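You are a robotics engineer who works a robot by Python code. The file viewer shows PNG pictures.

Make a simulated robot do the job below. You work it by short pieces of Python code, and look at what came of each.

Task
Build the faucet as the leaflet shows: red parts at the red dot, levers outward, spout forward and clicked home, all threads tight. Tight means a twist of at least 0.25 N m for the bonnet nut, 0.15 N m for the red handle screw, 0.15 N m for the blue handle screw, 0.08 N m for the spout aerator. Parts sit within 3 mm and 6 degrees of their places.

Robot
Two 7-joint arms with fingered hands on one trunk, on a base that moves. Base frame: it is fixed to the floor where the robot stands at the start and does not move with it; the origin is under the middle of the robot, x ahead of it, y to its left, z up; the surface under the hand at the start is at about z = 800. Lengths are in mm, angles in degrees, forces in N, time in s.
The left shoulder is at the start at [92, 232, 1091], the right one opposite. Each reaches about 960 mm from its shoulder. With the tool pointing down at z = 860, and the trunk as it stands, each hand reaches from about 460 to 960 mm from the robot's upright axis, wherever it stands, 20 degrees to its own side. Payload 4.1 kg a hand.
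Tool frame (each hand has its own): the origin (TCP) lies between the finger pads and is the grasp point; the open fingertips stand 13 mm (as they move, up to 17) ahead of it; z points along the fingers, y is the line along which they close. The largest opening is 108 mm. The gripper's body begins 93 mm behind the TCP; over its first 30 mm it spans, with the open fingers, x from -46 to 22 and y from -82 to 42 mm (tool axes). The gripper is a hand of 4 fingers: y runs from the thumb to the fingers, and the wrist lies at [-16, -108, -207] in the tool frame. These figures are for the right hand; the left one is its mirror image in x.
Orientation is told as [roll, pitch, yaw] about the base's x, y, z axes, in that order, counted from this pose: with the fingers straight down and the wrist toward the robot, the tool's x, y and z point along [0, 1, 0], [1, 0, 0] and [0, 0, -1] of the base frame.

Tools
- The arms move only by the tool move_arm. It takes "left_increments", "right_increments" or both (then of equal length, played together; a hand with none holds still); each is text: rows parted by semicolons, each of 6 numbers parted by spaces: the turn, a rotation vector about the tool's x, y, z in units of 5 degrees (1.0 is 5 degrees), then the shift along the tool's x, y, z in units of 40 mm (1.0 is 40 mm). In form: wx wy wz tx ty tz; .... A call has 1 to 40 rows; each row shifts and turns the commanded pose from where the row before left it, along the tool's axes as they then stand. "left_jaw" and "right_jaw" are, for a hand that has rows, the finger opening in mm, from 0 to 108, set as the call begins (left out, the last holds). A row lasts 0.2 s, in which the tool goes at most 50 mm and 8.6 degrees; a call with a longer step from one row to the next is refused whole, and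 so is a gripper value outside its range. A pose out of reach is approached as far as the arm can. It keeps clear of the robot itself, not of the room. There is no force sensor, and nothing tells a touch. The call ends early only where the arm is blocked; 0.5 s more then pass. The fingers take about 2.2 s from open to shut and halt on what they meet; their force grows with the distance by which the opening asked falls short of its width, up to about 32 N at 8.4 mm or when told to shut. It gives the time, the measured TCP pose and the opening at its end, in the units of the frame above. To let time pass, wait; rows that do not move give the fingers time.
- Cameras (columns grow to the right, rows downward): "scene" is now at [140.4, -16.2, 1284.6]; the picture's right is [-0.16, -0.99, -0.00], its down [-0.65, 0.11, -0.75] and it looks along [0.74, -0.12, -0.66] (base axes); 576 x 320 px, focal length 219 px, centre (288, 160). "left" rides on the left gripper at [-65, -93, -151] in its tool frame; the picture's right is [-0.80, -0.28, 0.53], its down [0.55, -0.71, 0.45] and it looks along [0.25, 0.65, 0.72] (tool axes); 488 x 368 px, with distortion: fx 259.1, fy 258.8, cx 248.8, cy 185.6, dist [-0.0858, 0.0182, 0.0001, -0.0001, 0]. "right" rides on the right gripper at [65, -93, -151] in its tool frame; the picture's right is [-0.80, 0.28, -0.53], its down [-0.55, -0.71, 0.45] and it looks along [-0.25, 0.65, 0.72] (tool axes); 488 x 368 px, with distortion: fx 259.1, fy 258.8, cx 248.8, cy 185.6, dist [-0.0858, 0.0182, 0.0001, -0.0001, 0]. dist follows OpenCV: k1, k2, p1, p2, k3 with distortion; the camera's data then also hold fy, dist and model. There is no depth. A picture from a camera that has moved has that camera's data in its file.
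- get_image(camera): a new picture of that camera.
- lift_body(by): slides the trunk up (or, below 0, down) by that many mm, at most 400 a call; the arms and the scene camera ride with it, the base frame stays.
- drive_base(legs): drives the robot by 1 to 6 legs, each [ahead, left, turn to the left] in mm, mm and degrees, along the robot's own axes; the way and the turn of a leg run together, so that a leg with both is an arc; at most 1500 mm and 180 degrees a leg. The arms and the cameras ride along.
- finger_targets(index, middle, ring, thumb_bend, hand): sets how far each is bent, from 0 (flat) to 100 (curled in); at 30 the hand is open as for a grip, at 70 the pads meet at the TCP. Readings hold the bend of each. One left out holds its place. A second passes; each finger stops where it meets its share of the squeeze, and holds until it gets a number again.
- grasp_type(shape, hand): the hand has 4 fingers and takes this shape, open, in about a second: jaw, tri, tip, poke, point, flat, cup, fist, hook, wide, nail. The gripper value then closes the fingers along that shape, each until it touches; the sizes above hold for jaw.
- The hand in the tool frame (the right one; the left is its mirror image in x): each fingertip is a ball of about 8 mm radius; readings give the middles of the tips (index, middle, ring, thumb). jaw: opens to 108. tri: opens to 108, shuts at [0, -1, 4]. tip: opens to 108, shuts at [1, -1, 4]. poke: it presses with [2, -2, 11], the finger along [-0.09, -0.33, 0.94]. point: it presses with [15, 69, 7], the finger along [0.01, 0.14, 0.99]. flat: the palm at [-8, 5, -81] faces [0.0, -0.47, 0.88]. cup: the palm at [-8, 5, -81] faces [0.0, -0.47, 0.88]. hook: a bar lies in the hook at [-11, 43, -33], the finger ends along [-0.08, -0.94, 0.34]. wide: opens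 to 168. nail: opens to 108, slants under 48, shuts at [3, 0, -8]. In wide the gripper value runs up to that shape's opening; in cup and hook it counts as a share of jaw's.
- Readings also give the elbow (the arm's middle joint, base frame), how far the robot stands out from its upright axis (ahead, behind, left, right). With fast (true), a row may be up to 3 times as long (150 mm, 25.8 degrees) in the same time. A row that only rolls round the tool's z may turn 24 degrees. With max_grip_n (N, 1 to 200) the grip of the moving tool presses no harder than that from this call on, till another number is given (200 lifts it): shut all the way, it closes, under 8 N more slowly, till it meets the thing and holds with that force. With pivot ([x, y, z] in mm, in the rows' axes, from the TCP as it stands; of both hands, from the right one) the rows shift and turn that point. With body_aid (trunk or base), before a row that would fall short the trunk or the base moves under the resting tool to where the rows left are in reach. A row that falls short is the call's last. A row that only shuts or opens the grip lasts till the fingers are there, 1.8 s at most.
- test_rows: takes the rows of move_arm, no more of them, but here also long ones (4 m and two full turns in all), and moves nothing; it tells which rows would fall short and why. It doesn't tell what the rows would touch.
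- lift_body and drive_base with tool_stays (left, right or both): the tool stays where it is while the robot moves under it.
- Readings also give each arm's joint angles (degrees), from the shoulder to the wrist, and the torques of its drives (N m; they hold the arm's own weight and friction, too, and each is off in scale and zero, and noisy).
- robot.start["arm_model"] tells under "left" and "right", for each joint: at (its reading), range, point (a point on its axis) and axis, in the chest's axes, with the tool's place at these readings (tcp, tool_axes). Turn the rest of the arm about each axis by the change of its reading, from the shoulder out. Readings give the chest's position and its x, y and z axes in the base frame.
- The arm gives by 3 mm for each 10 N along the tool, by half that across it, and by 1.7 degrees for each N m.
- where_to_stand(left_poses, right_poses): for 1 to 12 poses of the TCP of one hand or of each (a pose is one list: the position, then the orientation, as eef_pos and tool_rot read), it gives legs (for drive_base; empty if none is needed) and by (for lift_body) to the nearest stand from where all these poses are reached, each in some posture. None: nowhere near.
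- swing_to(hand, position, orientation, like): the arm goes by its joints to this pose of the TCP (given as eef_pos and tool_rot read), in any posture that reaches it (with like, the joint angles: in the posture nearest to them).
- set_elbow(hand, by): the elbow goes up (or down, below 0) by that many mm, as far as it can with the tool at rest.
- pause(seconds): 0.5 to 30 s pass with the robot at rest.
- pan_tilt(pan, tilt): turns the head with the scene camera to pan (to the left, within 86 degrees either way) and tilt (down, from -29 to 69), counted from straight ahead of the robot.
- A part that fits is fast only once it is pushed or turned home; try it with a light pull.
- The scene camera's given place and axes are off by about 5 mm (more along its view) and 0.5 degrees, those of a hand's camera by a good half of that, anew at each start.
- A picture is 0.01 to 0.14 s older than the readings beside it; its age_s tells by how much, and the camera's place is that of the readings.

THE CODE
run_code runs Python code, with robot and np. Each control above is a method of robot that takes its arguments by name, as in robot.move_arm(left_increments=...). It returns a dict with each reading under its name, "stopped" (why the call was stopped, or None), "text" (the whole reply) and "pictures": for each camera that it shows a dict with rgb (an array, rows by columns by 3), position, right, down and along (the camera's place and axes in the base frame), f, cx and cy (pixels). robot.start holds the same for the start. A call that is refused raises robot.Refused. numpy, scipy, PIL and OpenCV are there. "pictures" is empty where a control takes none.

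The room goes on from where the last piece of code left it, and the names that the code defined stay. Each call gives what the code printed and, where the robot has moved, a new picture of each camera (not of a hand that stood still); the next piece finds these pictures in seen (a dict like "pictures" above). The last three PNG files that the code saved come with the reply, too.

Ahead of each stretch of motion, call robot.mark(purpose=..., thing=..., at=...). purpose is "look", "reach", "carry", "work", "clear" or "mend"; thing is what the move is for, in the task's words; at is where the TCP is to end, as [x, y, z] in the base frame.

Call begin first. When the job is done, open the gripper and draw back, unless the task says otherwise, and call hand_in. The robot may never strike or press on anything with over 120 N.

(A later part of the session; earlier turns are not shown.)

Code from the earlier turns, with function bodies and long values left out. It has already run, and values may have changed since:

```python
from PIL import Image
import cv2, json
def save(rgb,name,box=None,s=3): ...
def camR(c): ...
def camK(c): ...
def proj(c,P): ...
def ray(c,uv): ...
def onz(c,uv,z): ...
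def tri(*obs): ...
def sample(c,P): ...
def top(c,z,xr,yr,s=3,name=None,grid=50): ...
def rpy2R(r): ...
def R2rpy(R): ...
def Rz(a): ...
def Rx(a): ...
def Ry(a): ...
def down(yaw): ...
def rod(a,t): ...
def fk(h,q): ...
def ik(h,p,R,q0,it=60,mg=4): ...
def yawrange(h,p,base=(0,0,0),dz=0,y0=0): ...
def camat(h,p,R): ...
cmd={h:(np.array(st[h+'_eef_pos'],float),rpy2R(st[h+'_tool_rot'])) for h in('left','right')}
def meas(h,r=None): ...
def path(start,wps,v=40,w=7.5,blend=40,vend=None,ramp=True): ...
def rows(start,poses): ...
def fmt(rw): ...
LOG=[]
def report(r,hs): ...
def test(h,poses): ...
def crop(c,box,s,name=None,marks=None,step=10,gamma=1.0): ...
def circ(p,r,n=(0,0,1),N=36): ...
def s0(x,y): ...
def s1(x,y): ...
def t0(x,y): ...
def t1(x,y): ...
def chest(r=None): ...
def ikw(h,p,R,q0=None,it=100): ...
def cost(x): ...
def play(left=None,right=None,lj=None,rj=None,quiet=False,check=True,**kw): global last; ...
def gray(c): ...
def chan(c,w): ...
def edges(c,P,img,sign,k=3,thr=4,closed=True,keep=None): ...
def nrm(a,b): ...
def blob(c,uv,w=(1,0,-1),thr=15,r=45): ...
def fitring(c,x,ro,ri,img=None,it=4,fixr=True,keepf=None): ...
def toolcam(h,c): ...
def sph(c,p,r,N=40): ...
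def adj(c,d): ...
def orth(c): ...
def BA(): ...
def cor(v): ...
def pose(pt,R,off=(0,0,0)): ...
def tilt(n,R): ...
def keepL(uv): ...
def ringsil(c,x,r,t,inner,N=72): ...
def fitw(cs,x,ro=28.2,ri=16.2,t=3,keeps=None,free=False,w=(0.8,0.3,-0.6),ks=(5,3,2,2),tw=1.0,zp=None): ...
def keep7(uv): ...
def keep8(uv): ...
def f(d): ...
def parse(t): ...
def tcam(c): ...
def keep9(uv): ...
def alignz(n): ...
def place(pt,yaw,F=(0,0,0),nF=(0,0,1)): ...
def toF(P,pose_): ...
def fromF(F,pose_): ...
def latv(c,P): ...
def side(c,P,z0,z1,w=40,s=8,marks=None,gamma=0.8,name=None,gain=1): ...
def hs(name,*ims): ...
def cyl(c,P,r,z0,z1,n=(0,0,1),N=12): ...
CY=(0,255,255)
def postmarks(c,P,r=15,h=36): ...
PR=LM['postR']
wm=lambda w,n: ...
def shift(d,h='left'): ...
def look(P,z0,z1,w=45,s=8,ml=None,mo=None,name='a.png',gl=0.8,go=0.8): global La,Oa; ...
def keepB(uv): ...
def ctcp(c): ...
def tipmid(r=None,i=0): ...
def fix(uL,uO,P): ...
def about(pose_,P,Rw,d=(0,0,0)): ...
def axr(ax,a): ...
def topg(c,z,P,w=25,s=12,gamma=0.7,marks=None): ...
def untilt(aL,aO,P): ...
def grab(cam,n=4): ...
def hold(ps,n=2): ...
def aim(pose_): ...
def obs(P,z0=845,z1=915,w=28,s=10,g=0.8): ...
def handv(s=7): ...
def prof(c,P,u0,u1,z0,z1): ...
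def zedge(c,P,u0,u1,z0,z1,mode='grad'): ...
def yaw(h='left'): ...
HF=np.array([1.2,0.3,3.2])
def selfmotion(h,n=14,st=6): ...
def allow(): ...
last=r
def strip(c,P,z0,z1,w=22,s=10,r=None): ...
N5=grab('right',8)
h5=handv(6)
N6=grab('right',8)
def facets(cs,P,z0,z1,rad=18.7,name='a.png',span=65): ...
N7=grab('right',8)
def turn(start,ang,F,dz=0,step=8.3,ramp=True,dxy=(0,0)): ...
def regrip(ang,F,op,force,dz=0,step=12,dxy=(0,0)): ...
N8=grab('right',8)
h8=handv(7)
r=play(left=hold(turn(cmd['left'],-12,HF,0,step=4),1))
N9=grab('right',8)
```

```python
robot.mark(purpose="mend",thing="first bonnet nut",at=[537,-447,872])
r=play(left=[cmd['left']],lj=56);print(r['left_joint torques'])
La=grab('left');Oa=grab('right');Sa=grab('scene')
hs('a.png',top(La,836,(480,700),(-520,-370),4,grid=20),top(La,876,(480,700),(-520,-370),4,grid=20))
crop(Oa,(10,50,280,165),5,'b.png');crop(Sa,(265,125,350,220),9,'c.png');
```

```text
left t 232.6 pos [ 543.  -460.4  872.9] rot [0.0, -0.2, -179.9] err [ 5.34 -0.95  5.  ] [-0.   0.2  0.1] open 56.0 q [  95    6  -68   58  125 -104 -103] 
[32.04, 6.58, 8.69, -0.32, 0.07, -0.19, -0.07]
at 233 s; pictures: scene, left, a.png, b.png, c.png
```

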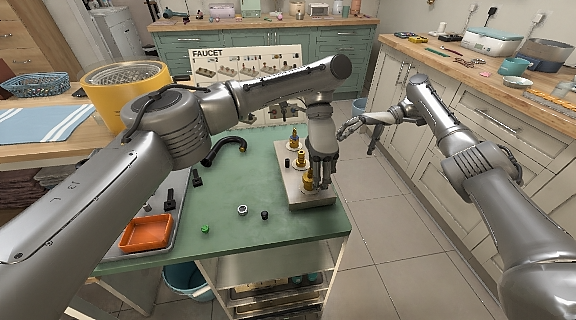

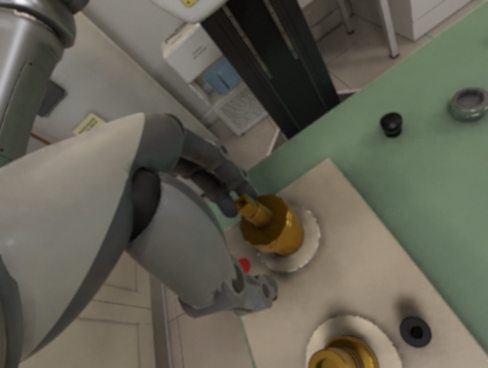

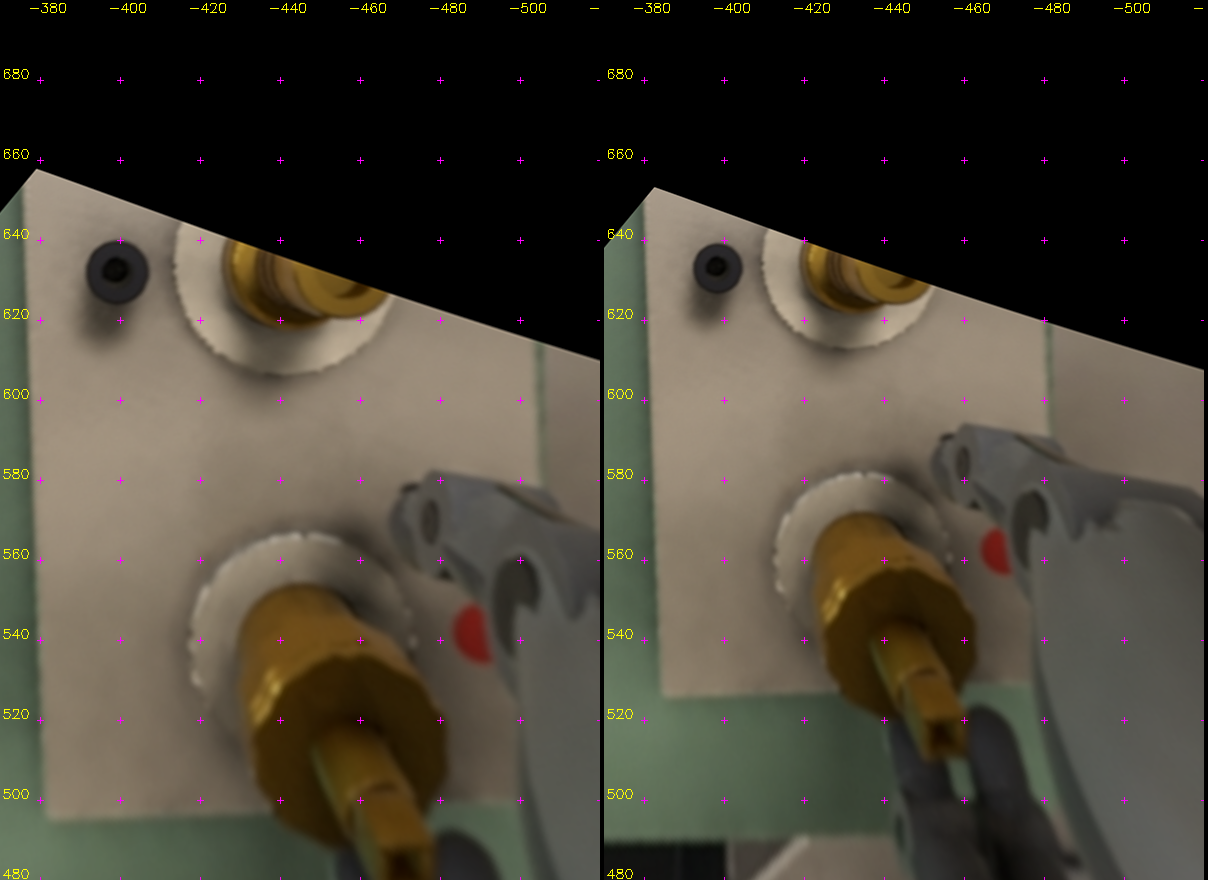

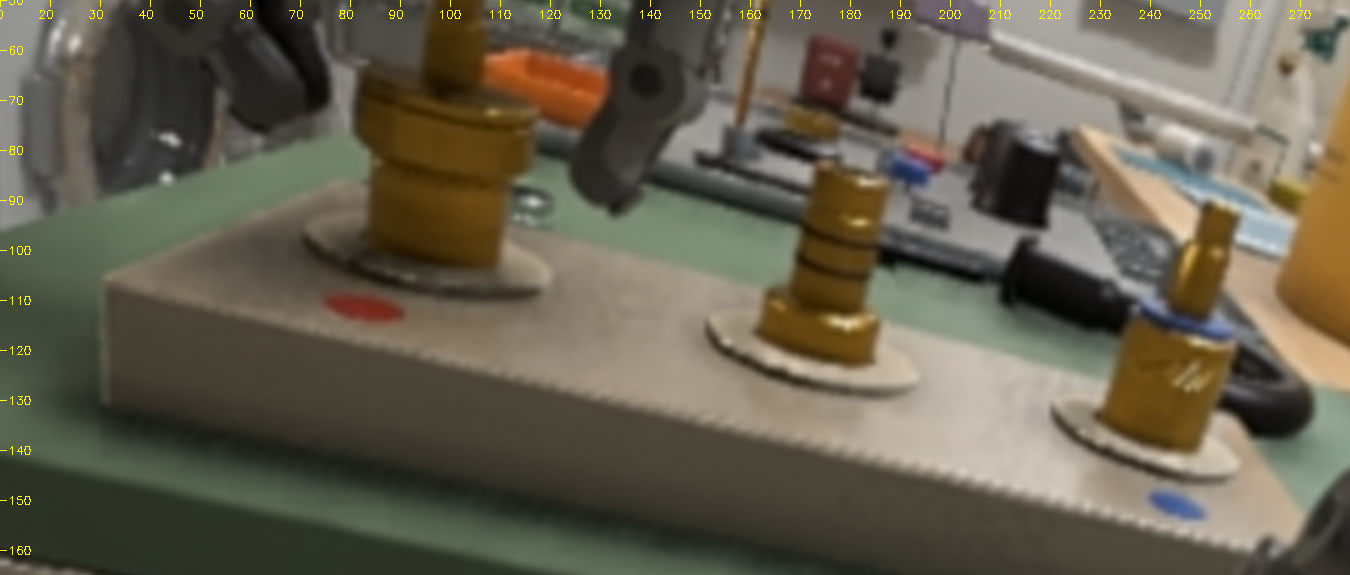

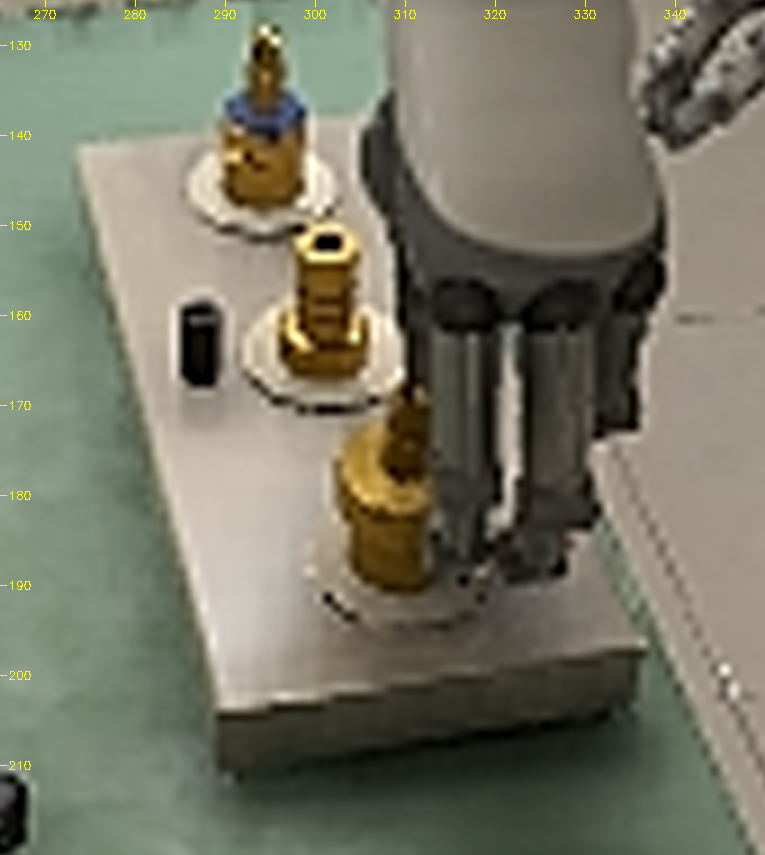

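```python
PR=np.array([539.0,-444.3,869.5]);PC=np.array([633.3,-441.0,882.7]);PB=np.array([727.6,-437.7,869.5])
def sync(c=None,h='left'):
    p=meas(h)[0]
    if c is not None: p=(p+ctcp(c)[0])/2
    cmd[h]=(p,cmd[h][1])
def torq(n=3,h='left'):
    global last
    T=[last[h+'_joint torques']]
    for i in range(n-1):
        last=robot.pause(seconds=0.5);T.append(last[h+'_joint torques'])
    return np.array(T)
def jac(P,h='left'):
    c,A=chest();_,_,pts_,axs=fk(h,last[h+'_joint angles']);pts_=c+pts_@A.T;axs=axs@A.T
    return np.c_[np.cross(axs,(P-pts_)/1000),axs]   # tau = J @ [F,M] exerted by the hand
SIG=np.array([1.0,0.8,0.6,0.5,0.25,0.12,0.03])
def wrench(dt,P,h='left',sf=6,sm=(0.15,0.15,1.0)):
    J=jac(P,h)/SIG[:,None];A=np.r_[J,np.diag(1/np.r_[sf,sf,sf,sm])];C=np.linalg.inv(A.T@A)
    return C@J.T@(dt/SIG),np.sqrt(np.diag(C))
print(ctcp(La)[0],meas('left')[0]);d=ctcp(La)[0]-meas('left')[0]
sync(La);HF=np.array([0.3,0.3,0]);G=place((PR[0]-d[0]/2,PR[1]-d[1]/2,871.5),-148,HF)
r=play(left=hold(path(cmd['left'],[((G[0][0]+2,G[0][1],872),cmd['left'][1]),G],v=8,blend=4),2));print(r['left_elbow'],allow())
La=grab('left');T=tcam(La);zf=875.7-meas('left')[0][2]
Tfree=torq(3);print(Tfree)
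hs('a.png',topg(T,zf,(0,0),s=12,marks=[(circ((0.3,0.3,zf),19.1),CY),(circ((0.3,0.3,zf),6.7),CY)]),obs(PR,825,915,28,7))
```

```text
[ 544.59 -459.13  872.  ] [ 543.  -460.4  872.9]
left t 234.9 pos [ 539.  -443.9  871.4] rot [0.2, -0.3, -147.8] err [ 0.7   0.62 -0.1 ] [-0.33  0.15  0.2 ] open 56.0 q [ 92  19 -70  78 126 -81 -73] 
[474.5, -93.9, 1100.0] ["left joints allow a turn about the tool's z of: [110.0, -60.0]"]
[[31.06  5.92 10.46 -1.23  0.16  0.16 -0.09]
 [31.98  5.65 10.17 -0.79  0.16  0.17 -0.06]
 [32.05  5.55 11.15 -0.59  0.14  0.18 -0.06]]
at 236 s; pictures: scene, left, a.png
```

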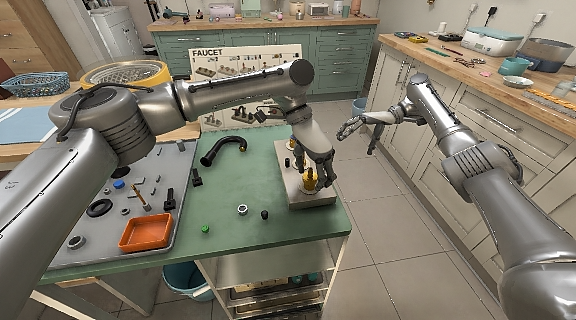

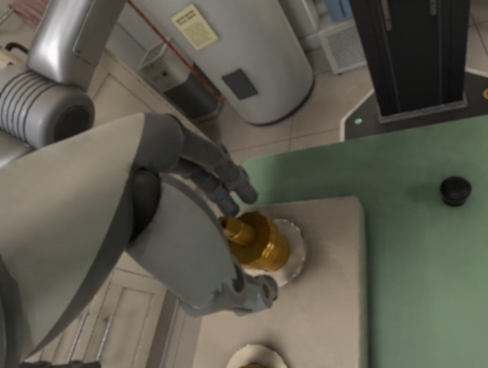

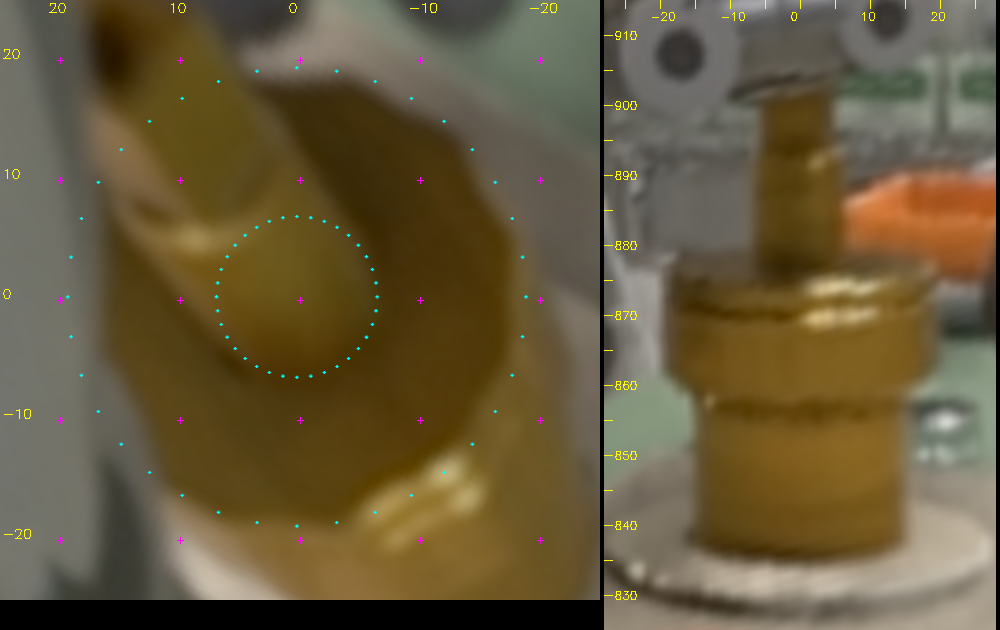

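```python
robot.mark(purpose="work",thing="first bonnet nut",at=[539,-444,871.5])
HF=np.array([-0.1,0.7,0])
r=play(left=[cmd['left']],lj=0,max_grip_n=24);print(r['left_fingertips'])
T0=torq(2).mean(0);print(T0,wrench(T0-Tfree.mean(0),PR));Ns=[grab('right',6)]
for i in range(3):
    r=play(left=turn(cmd['left'],-4,HF,0,step=2,ramp=False));Ti=torq(2).mean(0);w,s_=wrench(Ti-Tfree.mean(0),PR)
    print(r['left_fingertips'],Ti,'wrench',w);Ns.append(grab('right',6))
    if abs(w[5])>0.5 or np.hypot(w[0],w[1])>6:break
facets(Ns,PR,858,878);hs('b.png',handv(7))
```

```text
left t 237.4 pos [ 539.1 -443.9  871.3] rot [0.2, -0.3, -147.9] err [ 0.8   0.62 -0.2 ] [-0.33  0.15  0.1 ] open 31.6 q [ 91  19 -70  78 126 -81 -73] 
[[-9.9, 21.7, 4.4], [9.8, 22.7, 4.7], [26.5, -7.1, -61.4], [2.3, -25.7, 3.6]]
[32.12  6.12 10.62 -0.82  0.17  0.15 -0.08] (array([ 0.11,  0.21,  0.54, -0.01, -0.  , -0.01]), array([0.83, 0.76, 1.24, 0.14, 0.14, 0.09]))
left t 238.8 pos [ 537.6 -442.4  870.6] rot [0.0, -0.5, -151.5] err [-0.74  2.09 -0.9 ] [-0.24  0.44  0.5 ] open 27.8 q [ 91  18 -70  76 127 -84 -76] 
[[-9.9, 20.9, 3.5], [9.2, 22.4, 3.9], [26.9, -5.0, -71.3], [2.2, -25.1, 3.2]] [33.97  5.78 11.56 -0.19  0.15  0.59 -0.28] wrench [ 0.5  -1.88  2.36  0.   -0.05 -0.17]
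left t 240.2 pos [ 538.3 -443.6  872.7] rot [0.1, -0.5, -155.4] err [-0.08  0.86  1.2 ] [-0.3   0.41  0.6 ] open 28.0 q [ 92  17 -70  74 128 -86 -80] 
[[-9.9, 20.9, 3.5], [9.2, 22.4, 3.9], [26.9, -5.0, -71.3], [2.2, -25.1, 3.2]] [33.23  5.42 11.43 -1.22 -0.15  0.64 -0.39] wrench [ 2.02 -2.19  1.23  0.01 -0.01 -0.25]
left t 241.7 pos [ 538.7 -443.8  872.8] rot [-0.2, -0.5, -159.4] err [0.28 0.64 1.3 ] [0.01 0.54 0.6 ] open 27.6 q [ 93  15 -70  72 128 -90 -84] 
[[-10.6, 21.9, 4.1], [10.1, 22.3, 3.9], [26.9, -5.0, -71.3], [2.2, -25.1, 3.2]] [34.4   4.88 11.93 -0.2   0.18  1.02 -0.4 ] wrench [ 0.93 -3.98  2.28  0.01 -0.06 -0.22]
at 242 s; pictures: scene, left, a.png, b.png
```

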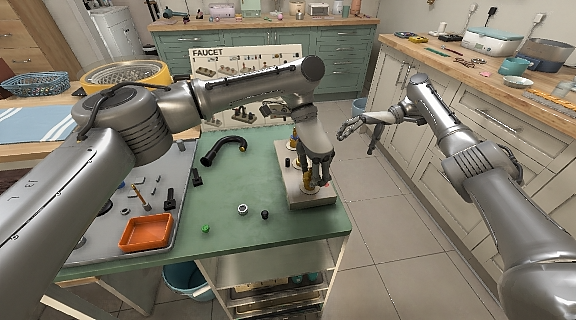

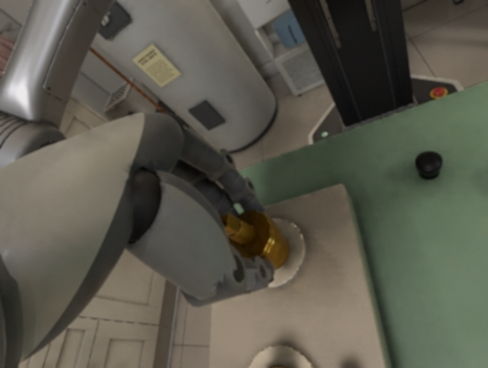

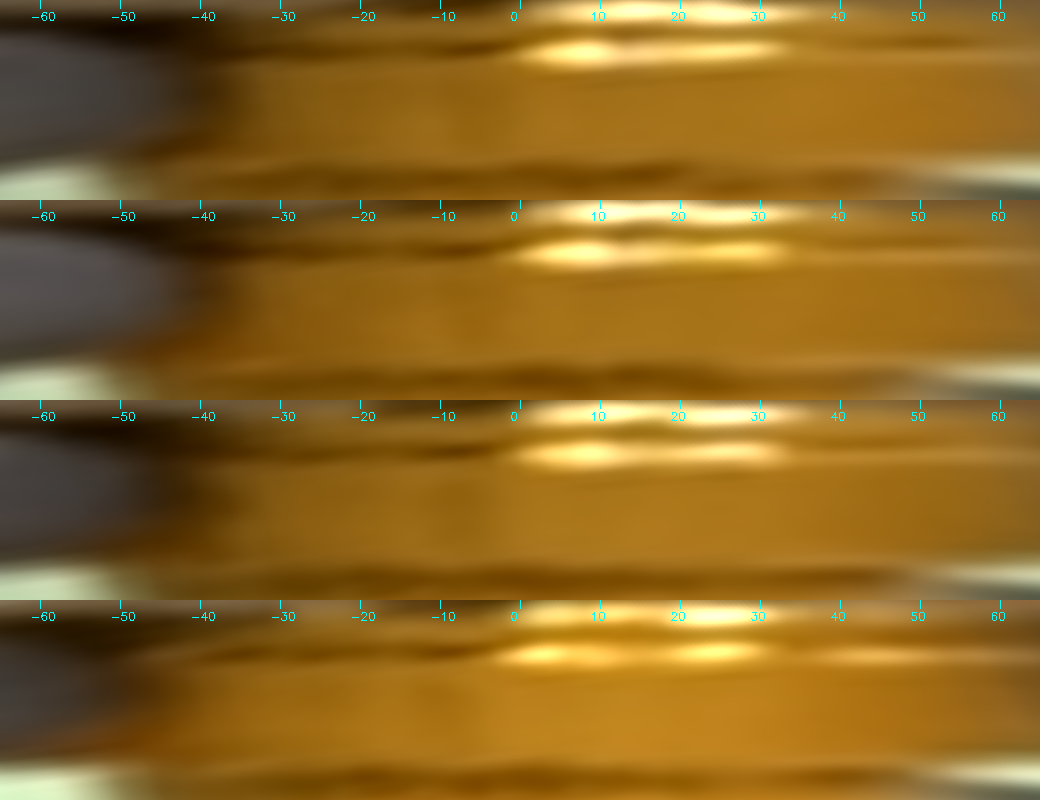

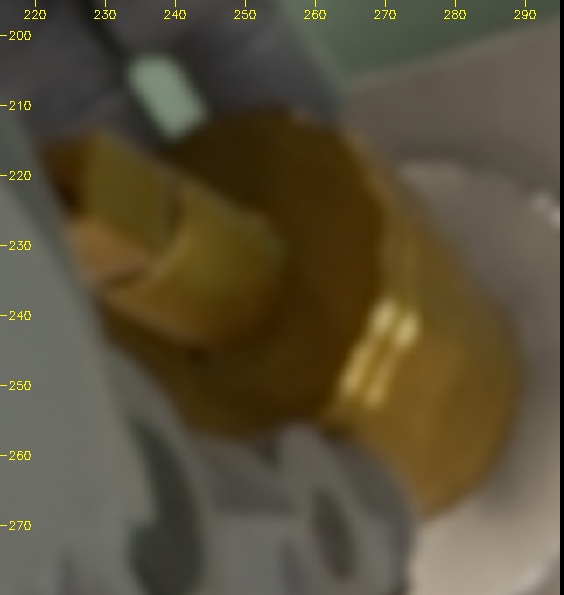

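```python
Ns=Ns[-1:]
for i in range(4):
    r=play(left=turn(cmd['left'],-6,HF,-2 if i==0 else 0,step=2,ramp=False,dxy=(0,0.5) if i==0 else(0,0)));Ti=torq(2).mean(0);w,s_=wrench(Ti-Tfree.mean(0),PR)
    print(r['left_fingertips'],Ti,'wrench',w);Ns.append(grab('right',6))
    if abs(w[5])>0.42 or np.hypot(w[0],w[1])>6:break
facets(Ns,PR,858,878);hs('b.png',handv(7),side(Ns[-1],PR,825,915,28,7))
```

```text
left t 243.3 pos [ 538.7 -443.4  872.5] rot [0.0, -0.2, -165.0] err [0.21 0.51 3.  ] [-0.05  0.19  1.  ] open 27.9 q [ 93  13 -69  69 127 -94 -89] 
[[-9.4, 22.0, 3.4], [10.7, 21.9, 4.1], [26.9, -5.0, -71.3], [2.2, -25.1, 3.2]] [32.12  3.57  9.91  0.71  0.51  0.82 -0.48] wrench [-1.22 -3.72 -2.6  -0.01 -0.05 -0.33]
left t 244.9 pos [ 537.9 -446.4  871.2] rot [0.1, -0.5, -171.9] err [-0.66 -2.52  1.7 ] [-0.17  0.48  0.1 ] open 27.3 q [ 93  11 -68  67 126 -98 -94] 
[[-10.1, 22.0, 3.7], [10.0, 20.5, 3.8], [26.9, -5.0, -71.3], [2.2, -25.1, 3.2]] [30.2   6.22  7.92 -0.23  0.07 -0.98 -0.08] wrench [-1.64  4.42 -3.64  0.03 -0.02 -0.25]
left t 246.5 pos [ 536.4 -446.1  869.9] rot [0.2, -0.4, -177.6] err [-2.23 -2.24  0.4 ] [-0.22  0.39  0.4 ] open 27.1 q [  94    9  -68   64  126 -102  -99] 
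[[-10.1, 22.0, 3.7], [9.3, 20.2, 4.1], [26.9, -5.0, -71.3], [2.2, -25.1, 3.2]] [29.28  7.02  7.11  0.31 -0.01 -1.41 -0.04] wrench [-2.33  6.5  -4.81  0.02 -0.05 -0.32]
at 247 s; pictures: scene, left, a.png, b.png
```

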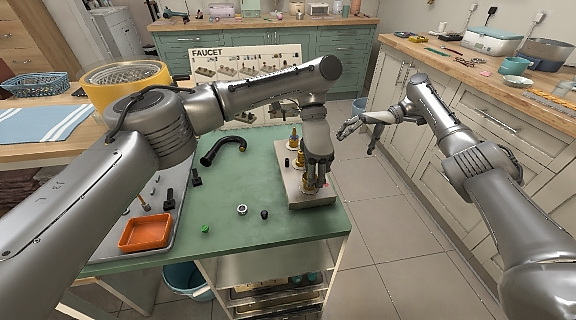

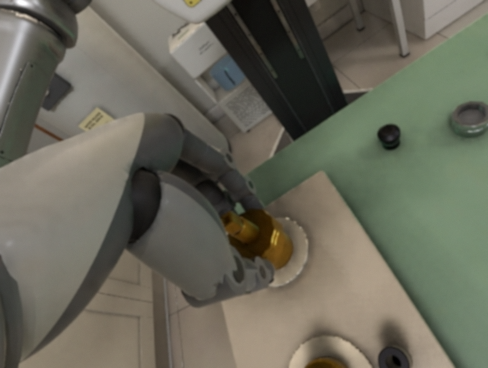

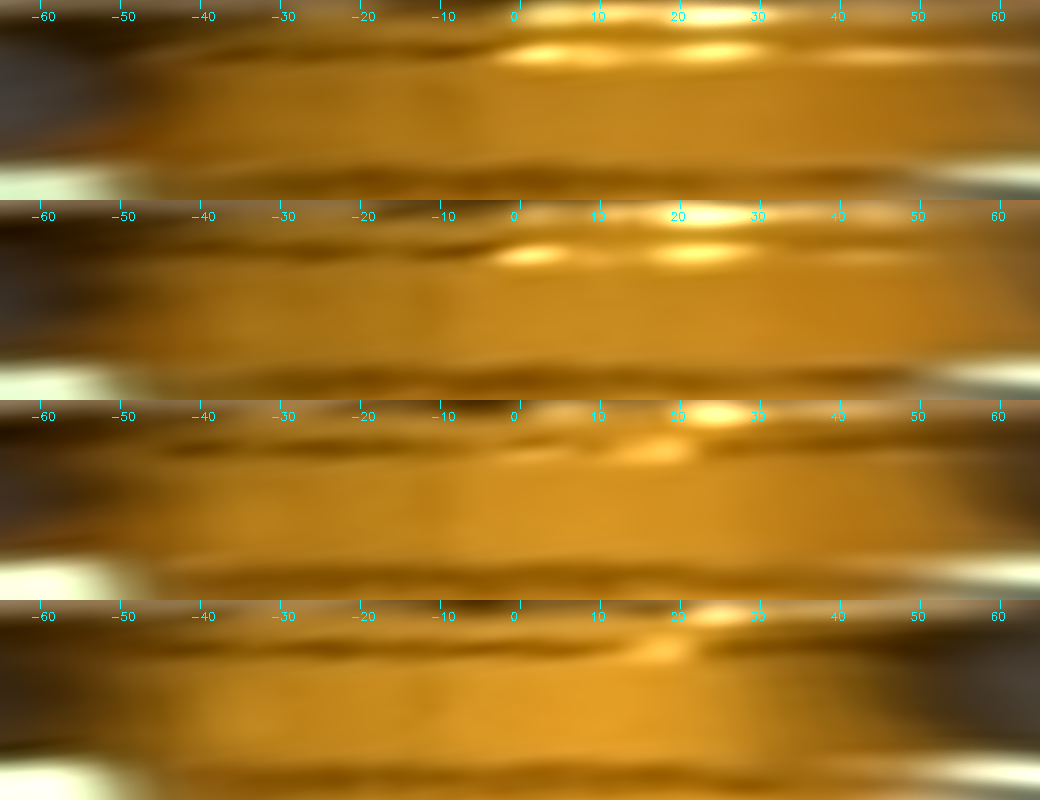

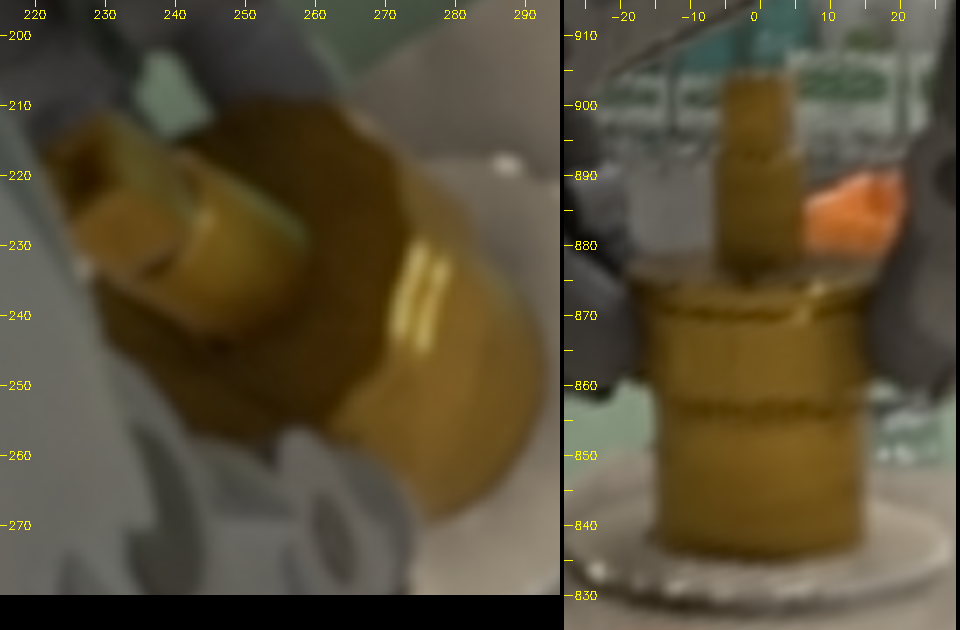

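```python
play(left=[shift((0,0,1))],lj=50,quiet=True);Tf1=torq(2).mean(0);print('free after cw',Tf1)
r=play(left=hold(turn(cmd['left'],38,HF,0,step=8),1));Tf0=torq(2).mean(0);print('free after ccw',Tf0)
La=grab('left');T=tcam(La);zf=875.7-meas('left')[0][2]
hs('b.png',topg(T,zf,(0,0),s=12,marks=[(circ((0.3,0.3,zf),19.1),CY),(circ((0.3,0.3,zf),6.7),CY)]),obs(PR,825,915,28,7))
```

```text
free after cw [31.71  6.28  8.91 -0.41 -0.1  -0.36 -0.06]
left t 250.1 pos [ 536.5 -443.4  870.4] rot [0.0, -0.2, -139.9] err [-1.73  0.69 -0.1 ] [-0.13  0.15  0.1 ] open 50.2 q [ 91  22 -72  82 125 -74 -66] 
free after ccw [31.59  5.65 10.54 -0.98 -0.01  0.2  -0.07]
at 251 s; pictures: scene, left, b.png
```

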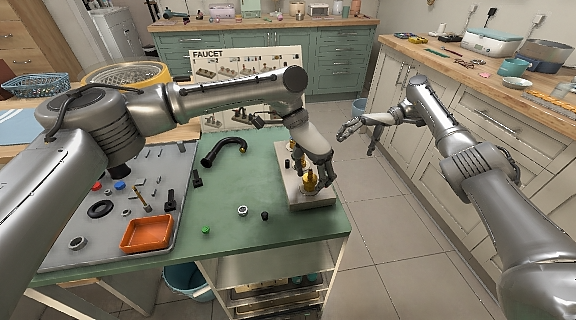

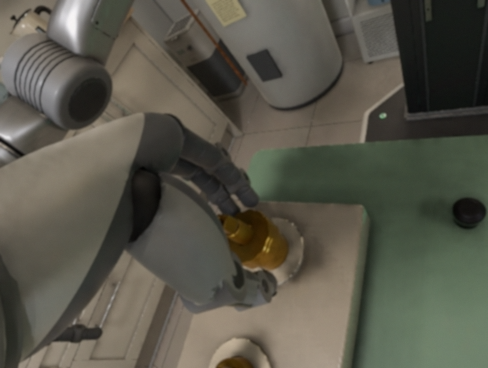

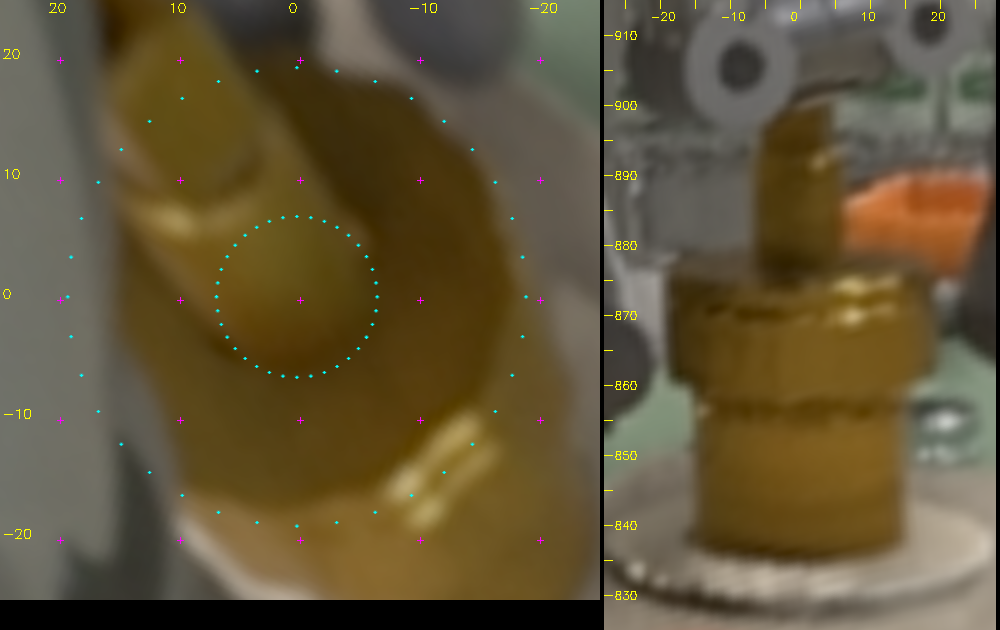

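```python
HF=np.array([0.2,0.5,0])
r=play(left=hold([shift((-0.3,-1.6,0.5))],3),lj=0,max_grip_n=200);r=play(left=[cmd['left']]*3);print(r['left_fingertips'])
Ns=[grab('right',6)];Ti=torq(1).mean(0);print(Ti,wrench(Ti-Tf0,PR)[0])
for i in range(3):
    r=play(left=turn(cmd['left'],-10,HF,-1 if i==0 else 0,step=3.4,ramp=False));Ti=torq(1).mean(0);k=(-140-(yaw()-360*(yaw()>0)))/38
    w,s_=wrench(Ti-(Tf0*(1-k)+Tf1*k),PR)
    print(r['left_fingertips'],Ti,'wrench',w);Ns.append(grab('right',6))
    if abs(w[5])>0.45 or np.hypot(w[0],w[1])>6.5:break
facets(Ns,PR,858,878);hs('b.png',handv(7),side(Ns[-1],PR,825,915,28,7))
```

```text
left t 251.9 pos [ 536.8 -446.1  869.4] rot [0.0, -0.2, -139.9] err [-1.13 -0.41 -1.6 ] [-0.13  0.15  0.1 ] open 34.5 q [ 91  22 -72  82 125 -74 -66] 
left t 253.0 pos [ 538.5 -445.3  869.1] rot [0.0, -0.2, -140.0] err [ 0.57  0.39 -1.9 ] [-0.13  0.15 -0.  ] open 27.2 q [ 91  21 -72  82 125 -74 -66] 
[[-10.8, 21.0, 3.8], [10.5, 20.5, 4.0], [26.3, -6.3, -69.3], [1.7, -25.0, 3.0]]
[31.63  6.15 10.72  0.37  0.58 -0.16  0.11] [-2.71  1.5   1.45 -0.03 -0.02  0.07]
left t 254.1 pos [ 537.9 -445.7  868.4] rot [0.1, -0.1, -149.1] err [-0.12 -0.03 -1.6 ] [-0.14  0.04  0.9 ] open 26.5 q [ 91  18 -70  77 126 -82 -74] 
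[[-8.9, 22.4, 4.5], [9.3, 18.8, 2.8], [26.8, -3.4, -70.1], [1.7, -25.0, 3.0]] [30.6   5.    8.71  2.06  1.07 -1.1  -0.04] wrench [-5.89  3.02 -1.11 -0.   -0.05 -0.28]
at 254 s; pictures: scene, left, a.png, b.png
```

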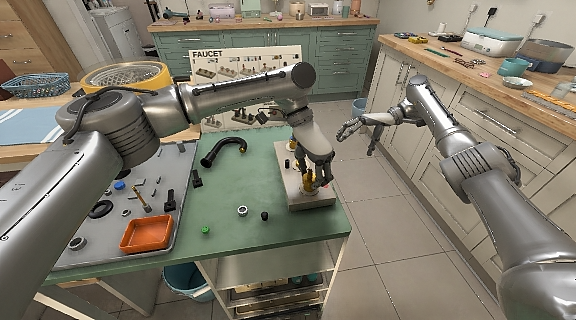

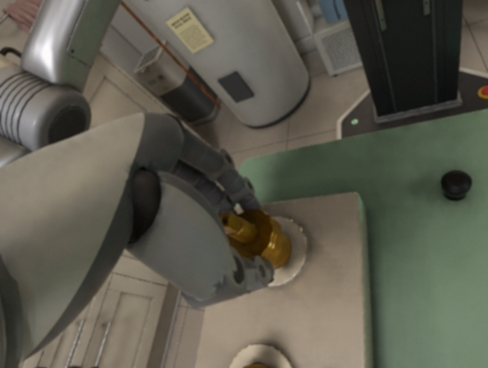

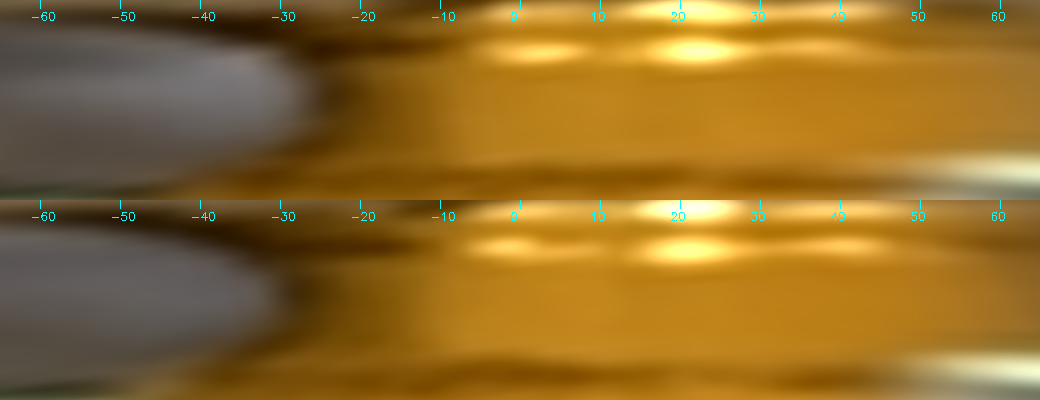

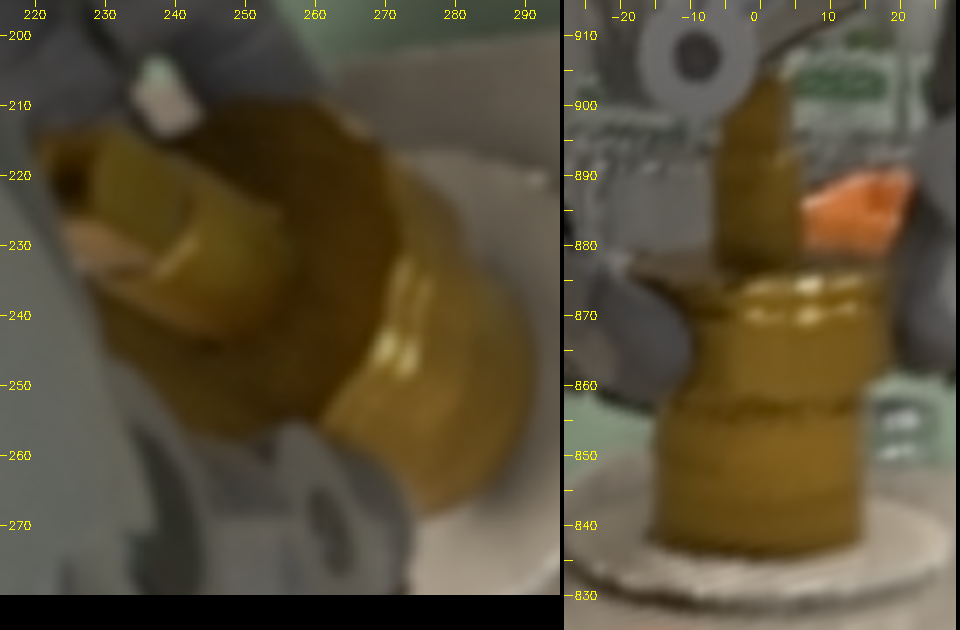

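```python
import inspect
print(PR,PC,PB)
look(PR,835,915,40,7,name='a.png')
S=grab('scene')
Image.fromarray(np.clip(cv2.resize(np.asarray(S['rgb'],np.float32),None,fx=2,fy=2,interpolation=cv2.INTER_CUBIC),0,255).astype(np.uint8)).save('b.png')
hs('c.png',crop(La,(0,0,488,368),1.5,step=0),crop(Oa,(0,0,488,368),1.5,step=0))
print(SIG)
print(Tf0,Tf1)
```

```text
[ 539.  -444.3  869.5] [ 633.3 -441.   882.7] [ 727.6 -437.7  869.5]
lat L [-0.91  0.42] lat O [0.96 0.29]
[1.   0.8  0.6  0.5  0.25 0.12 0.03]
[31.59  5.65 10.54 -0.98 -0.01  0.2  -0.07] [31.71  6.28  8.91 -0.41 -0.1  -0.36 -0.06]
at 254 s; pictures: a.png, b.png, c.png
```

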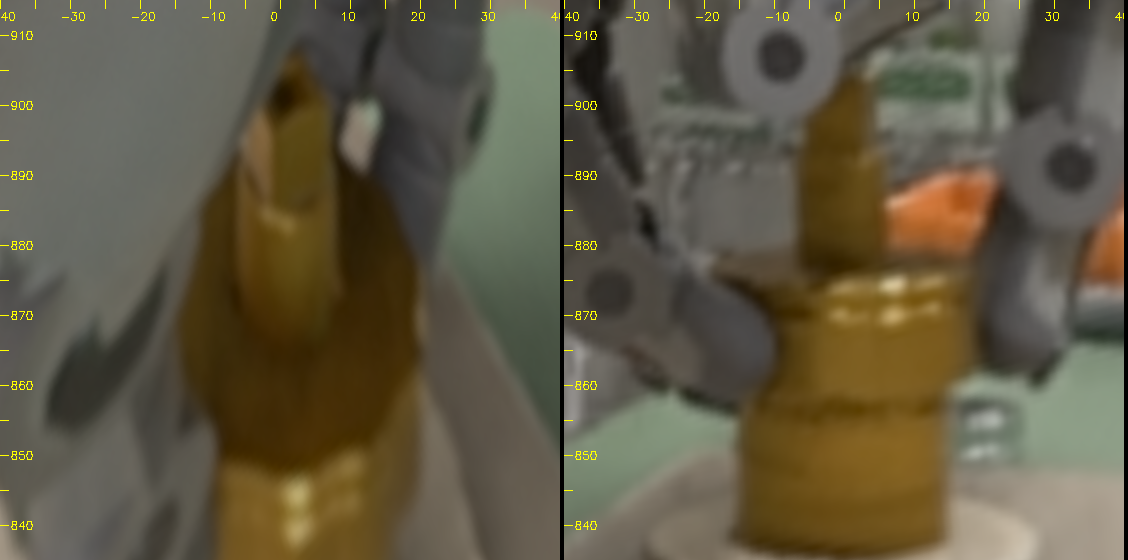

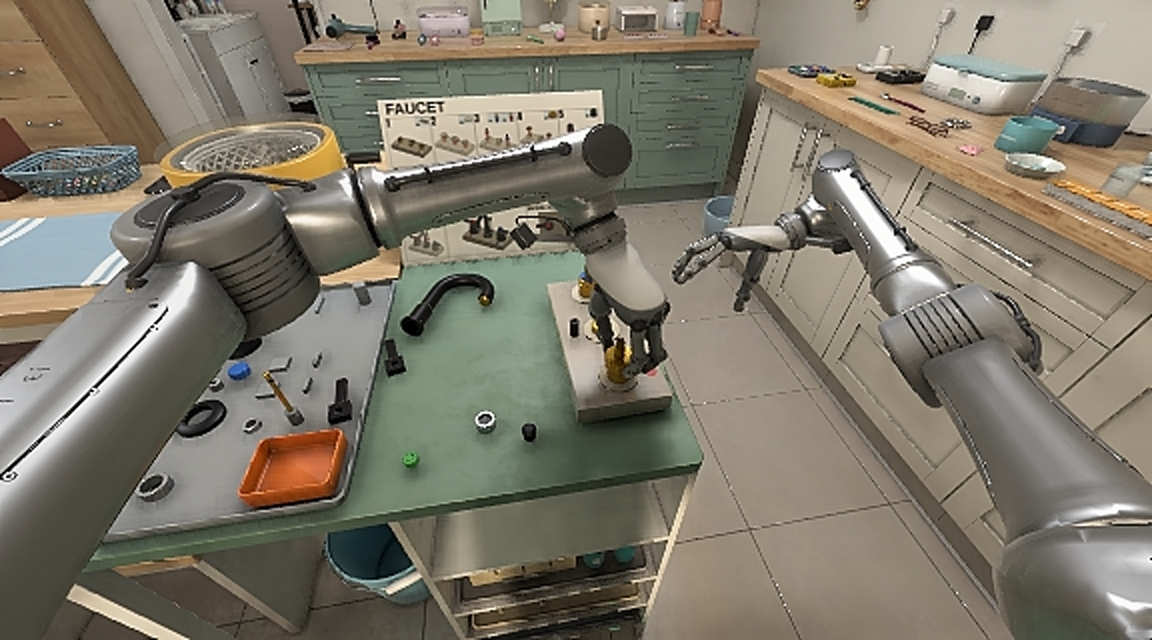

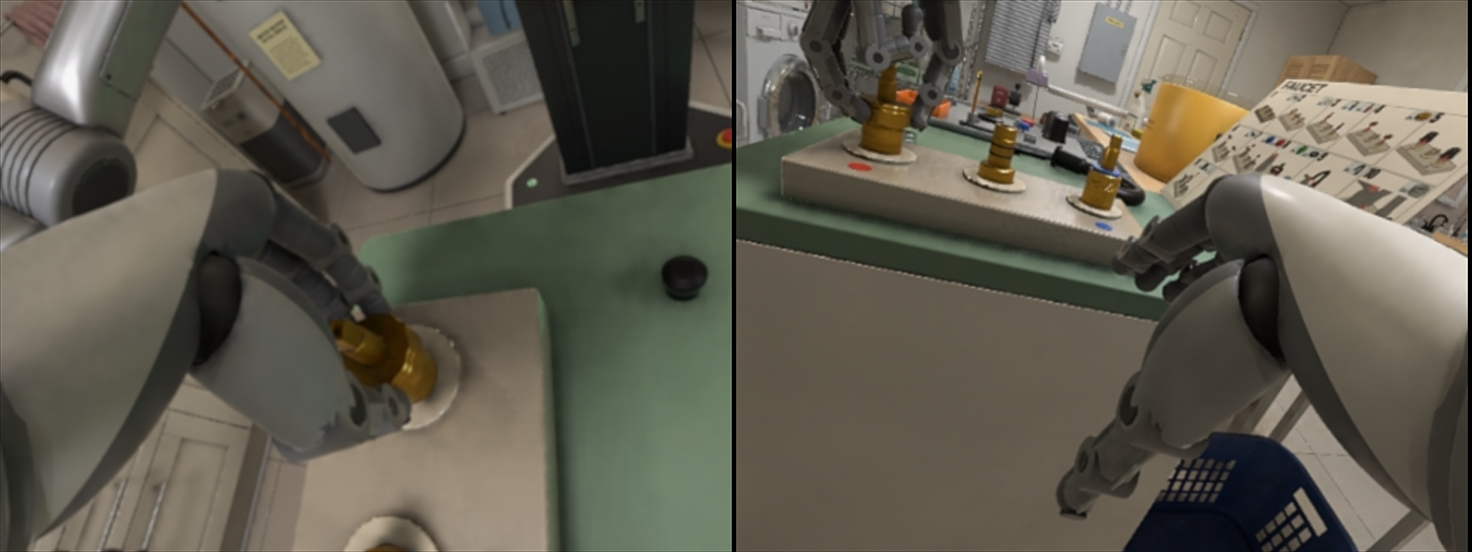

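```python
np.set_printoptions(precision=2,suppress=True,linewidth=150)
T=np.array(last['left_joint torques']);P=np.array([PR[0],PR[1],868.])
Tf=Tf0+(Tf1-Tf0)*(9/38)
print(wrench(T-Tf,P))
print(jac(P))
for l in LOG[-8:]:
    print([x for x in l.split('\n') if x.startswith(('left_eef','left_tool','left_joint torq','left_fingertips','left_opening'))])
```

```text
(array([-5.88,  3.05, -1.15, -0.  , -0.05, -0.29]), array([0.83, 0.76, 1.24, 0.14, 0.14, 0.09]))
[[ 0.1  -0.14  0.45 -0.   -0.96 -0.3 ]
 [ 0.42  0.42  0.14 -0.01 -0.3   0.95]
 [-0.   -0.23  0.38 -1.   -0.01 -0.02]
 [-0.33 -0.06 -0.    0.02 -0.05 -1.  ]
 [-0.24 -0.05  0.05 -0.23  0.97 -0.05]
 [ 0.06 -0.22  0.02 -0.8  -0.16  0.58]
 [-0.03  0.03  0.01  0.51  0.31  0.8 ]]
['left_eef_pos: [538.7, -443.4, 872.5]', 'left_tool_rot: [0.0, -0.2, -165.0]', 'left_opening: 27.9', 'left_fingertips: [[-9.4, 22.0, 3.4], [10.7, 21.9, 4.1], [26.9, -5.0, -71.3], [2.2, -25.1, 3.2]]', 'left_joint torques: [32.26, 3.41, 10.04, 0.77, 0.48, 0.81, -0.48]']
['left_eef_pos: [537.9, -446.4, 871.2]', 'left_tool_rot: [0.1, -0.5, -171.9]', 'left_opening: 27.3', 'left_fingertips: [[-10.1, 22.0, 3.7], [10.0, 20.5, 3.8], [26.9, -5.0, -71.3], [2.2, -25.1, 3.2]]', 'left_joint torques: [30.48, 5.99, 8.12, -0.38, 0.14, -0.95, -0.1]']
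['left_eef_pos: [536.4, -446.1, 869.9]', 'left_tool_rot: [0.2, -0.4, -177.6]', 'left_opening: 27.1', 'left_fingertips: [[-10.1, 22.0, 3.7], [9.3, 20.2, 4.1], [26.9, -5.0, -71.3], [2.2, -25.1, 3.2]]', 'left_joint torques: [29.32, 6.49, 7.24, 0.07, 0.04, -1.34, -0.06]']
['left_eef_pos: [537.5, -444.1, 869.8]', 'left_tool_rot: [0.1, -0.2, -177.8]', 'left_opening: 33.5', 'left_fingertips: [[-10.0, 22.9, 3.7], [10.7, 21.8, 4.1], [26.9, -5.0, -71.3], [2.1, -28.0, 3.4]]', 'left_joint torques: [31.11, 6.5, 8.56, -0.76, -0.26, -0.5, -0.06]']
['left_eef_pos: [536.5, -443.4, 870.4]', 'left_tool_rot: [0.0, -0.2, -139.9]', 'left_opening: 50.2', 'left_fingertips: [[-8.7, 32.1, 3.6], [10.0, 33.5, 5.1], [26.6, -6.6, -59.7], [2.4, -33.6, 3.1]]', 'left_joint torques: [31.31, 5.52, 10.44, -1.5, -0.06, 0.25, -0.04]']
['left_eef_pos: [536.8, -446.1, 869.4]', 'left_tool_rot: [0.0, -0.2, -139.9]', 'left_opening: 34.5', 'left_fingertips: [[-8.9, 22.1, 2.9], [10.4, 21.9, 3.9], [26.6, -6.6, -59.7], [1.9, -28.8, 2.8]]', 'left_joint torques: [30.81, 6.67, 10.44, -1.48, -0.32, 0.03, -0.1]']
['left_eef_pos: [538.5, -445.3, 869.1]', 'left_tool_rot: [0.0, -0.2, -140.0]', 'left_opening: 27.2', 'left_fingertips: [[-10.8, 21.0, 3.8], [10.5, 20.5, 4.0], [26.3, -6.3, -69.3], [1.7, -25.0, 3.0]]', 'left_joint torques: [31.63, 6.15, 10.72, 0.37, 0.58, -0.16, 0.11]']
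['left_eef_pos: [537.9, -445.7, 868.4]', 'left_tool_rot: [0.1, -0.1, -149.1]', 'left_opening: 26.5', 'left_fingertips: [[-8.9, 22.4, 4.5], [9.3, 18.8, 2.8], [26.8, -3.4, -70.1], [1.7, -25.0, 3.0]]', 'left_joint torques: [30.6, 5.0, 8.71, 2.06, 1.07, -1.1, -0.04]']
at 254 s; pictures: none, as the robot has not moved
```

```python
robot.mark(purpose='work',thing='bonnet nut (red side): tighten',at=[539,-445,868])
O0=grab('right');L0=grab('left')
Fn=toF(np.array([PR[0],PR[1],868.4]),meas('left'));print(Fn)
Fn=np.array([0.3,0.3,0])
r=play(left=hold(turn(cmd['left'],-8,Fn,dz=-0.5,step=2.7,ramp=False,dxy=(1.0,-0.5)),1))
def wr(P,Tf):
    T=np.array(last['left_joint torques']);w,s=wrench(T-Tf,P);print('T',T,'W',w,'yaw lag',round(last['left_tool_rot'][2]-yaw(),1),last['left_fingertips']);return w
w=wr(P,Tf0+(Tf1-Tf0)*(18/38))
O1=grab('right');L1=grab('left')
facets([O0,O1],PR,856,880,name='a.png')
hs('b.png',side(O0,PR,835,915,40,7),side(O1,PR,835,915,40,7))
```

```text
[-1.66 -0.64  0.  ]
left t 255.4 pos [ 539.3 -448.3  870. ] rot [0.1, -0.6, -156.6] err [ 0.22 -2.11  0.5 ] [-0.32  0.51  1.4 ] open 26.5 q [ 91  15 -69  72 126 -88 -81] 
T [30.82  4.91  9.08  1.03  0.39 -0.76 -0.24] W [-3.02  1.35 -1.13  0.02 -0.04 -0.38] yaw lag 1.4 [[-9.8, 23.0, 3.2], [9.3, 18.8, 2.8], [26.8, -3.4, -70.1], [1.7, -25.0, 3.0]]
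at 255 s; pictures: scene, left, a.png, b.png
```

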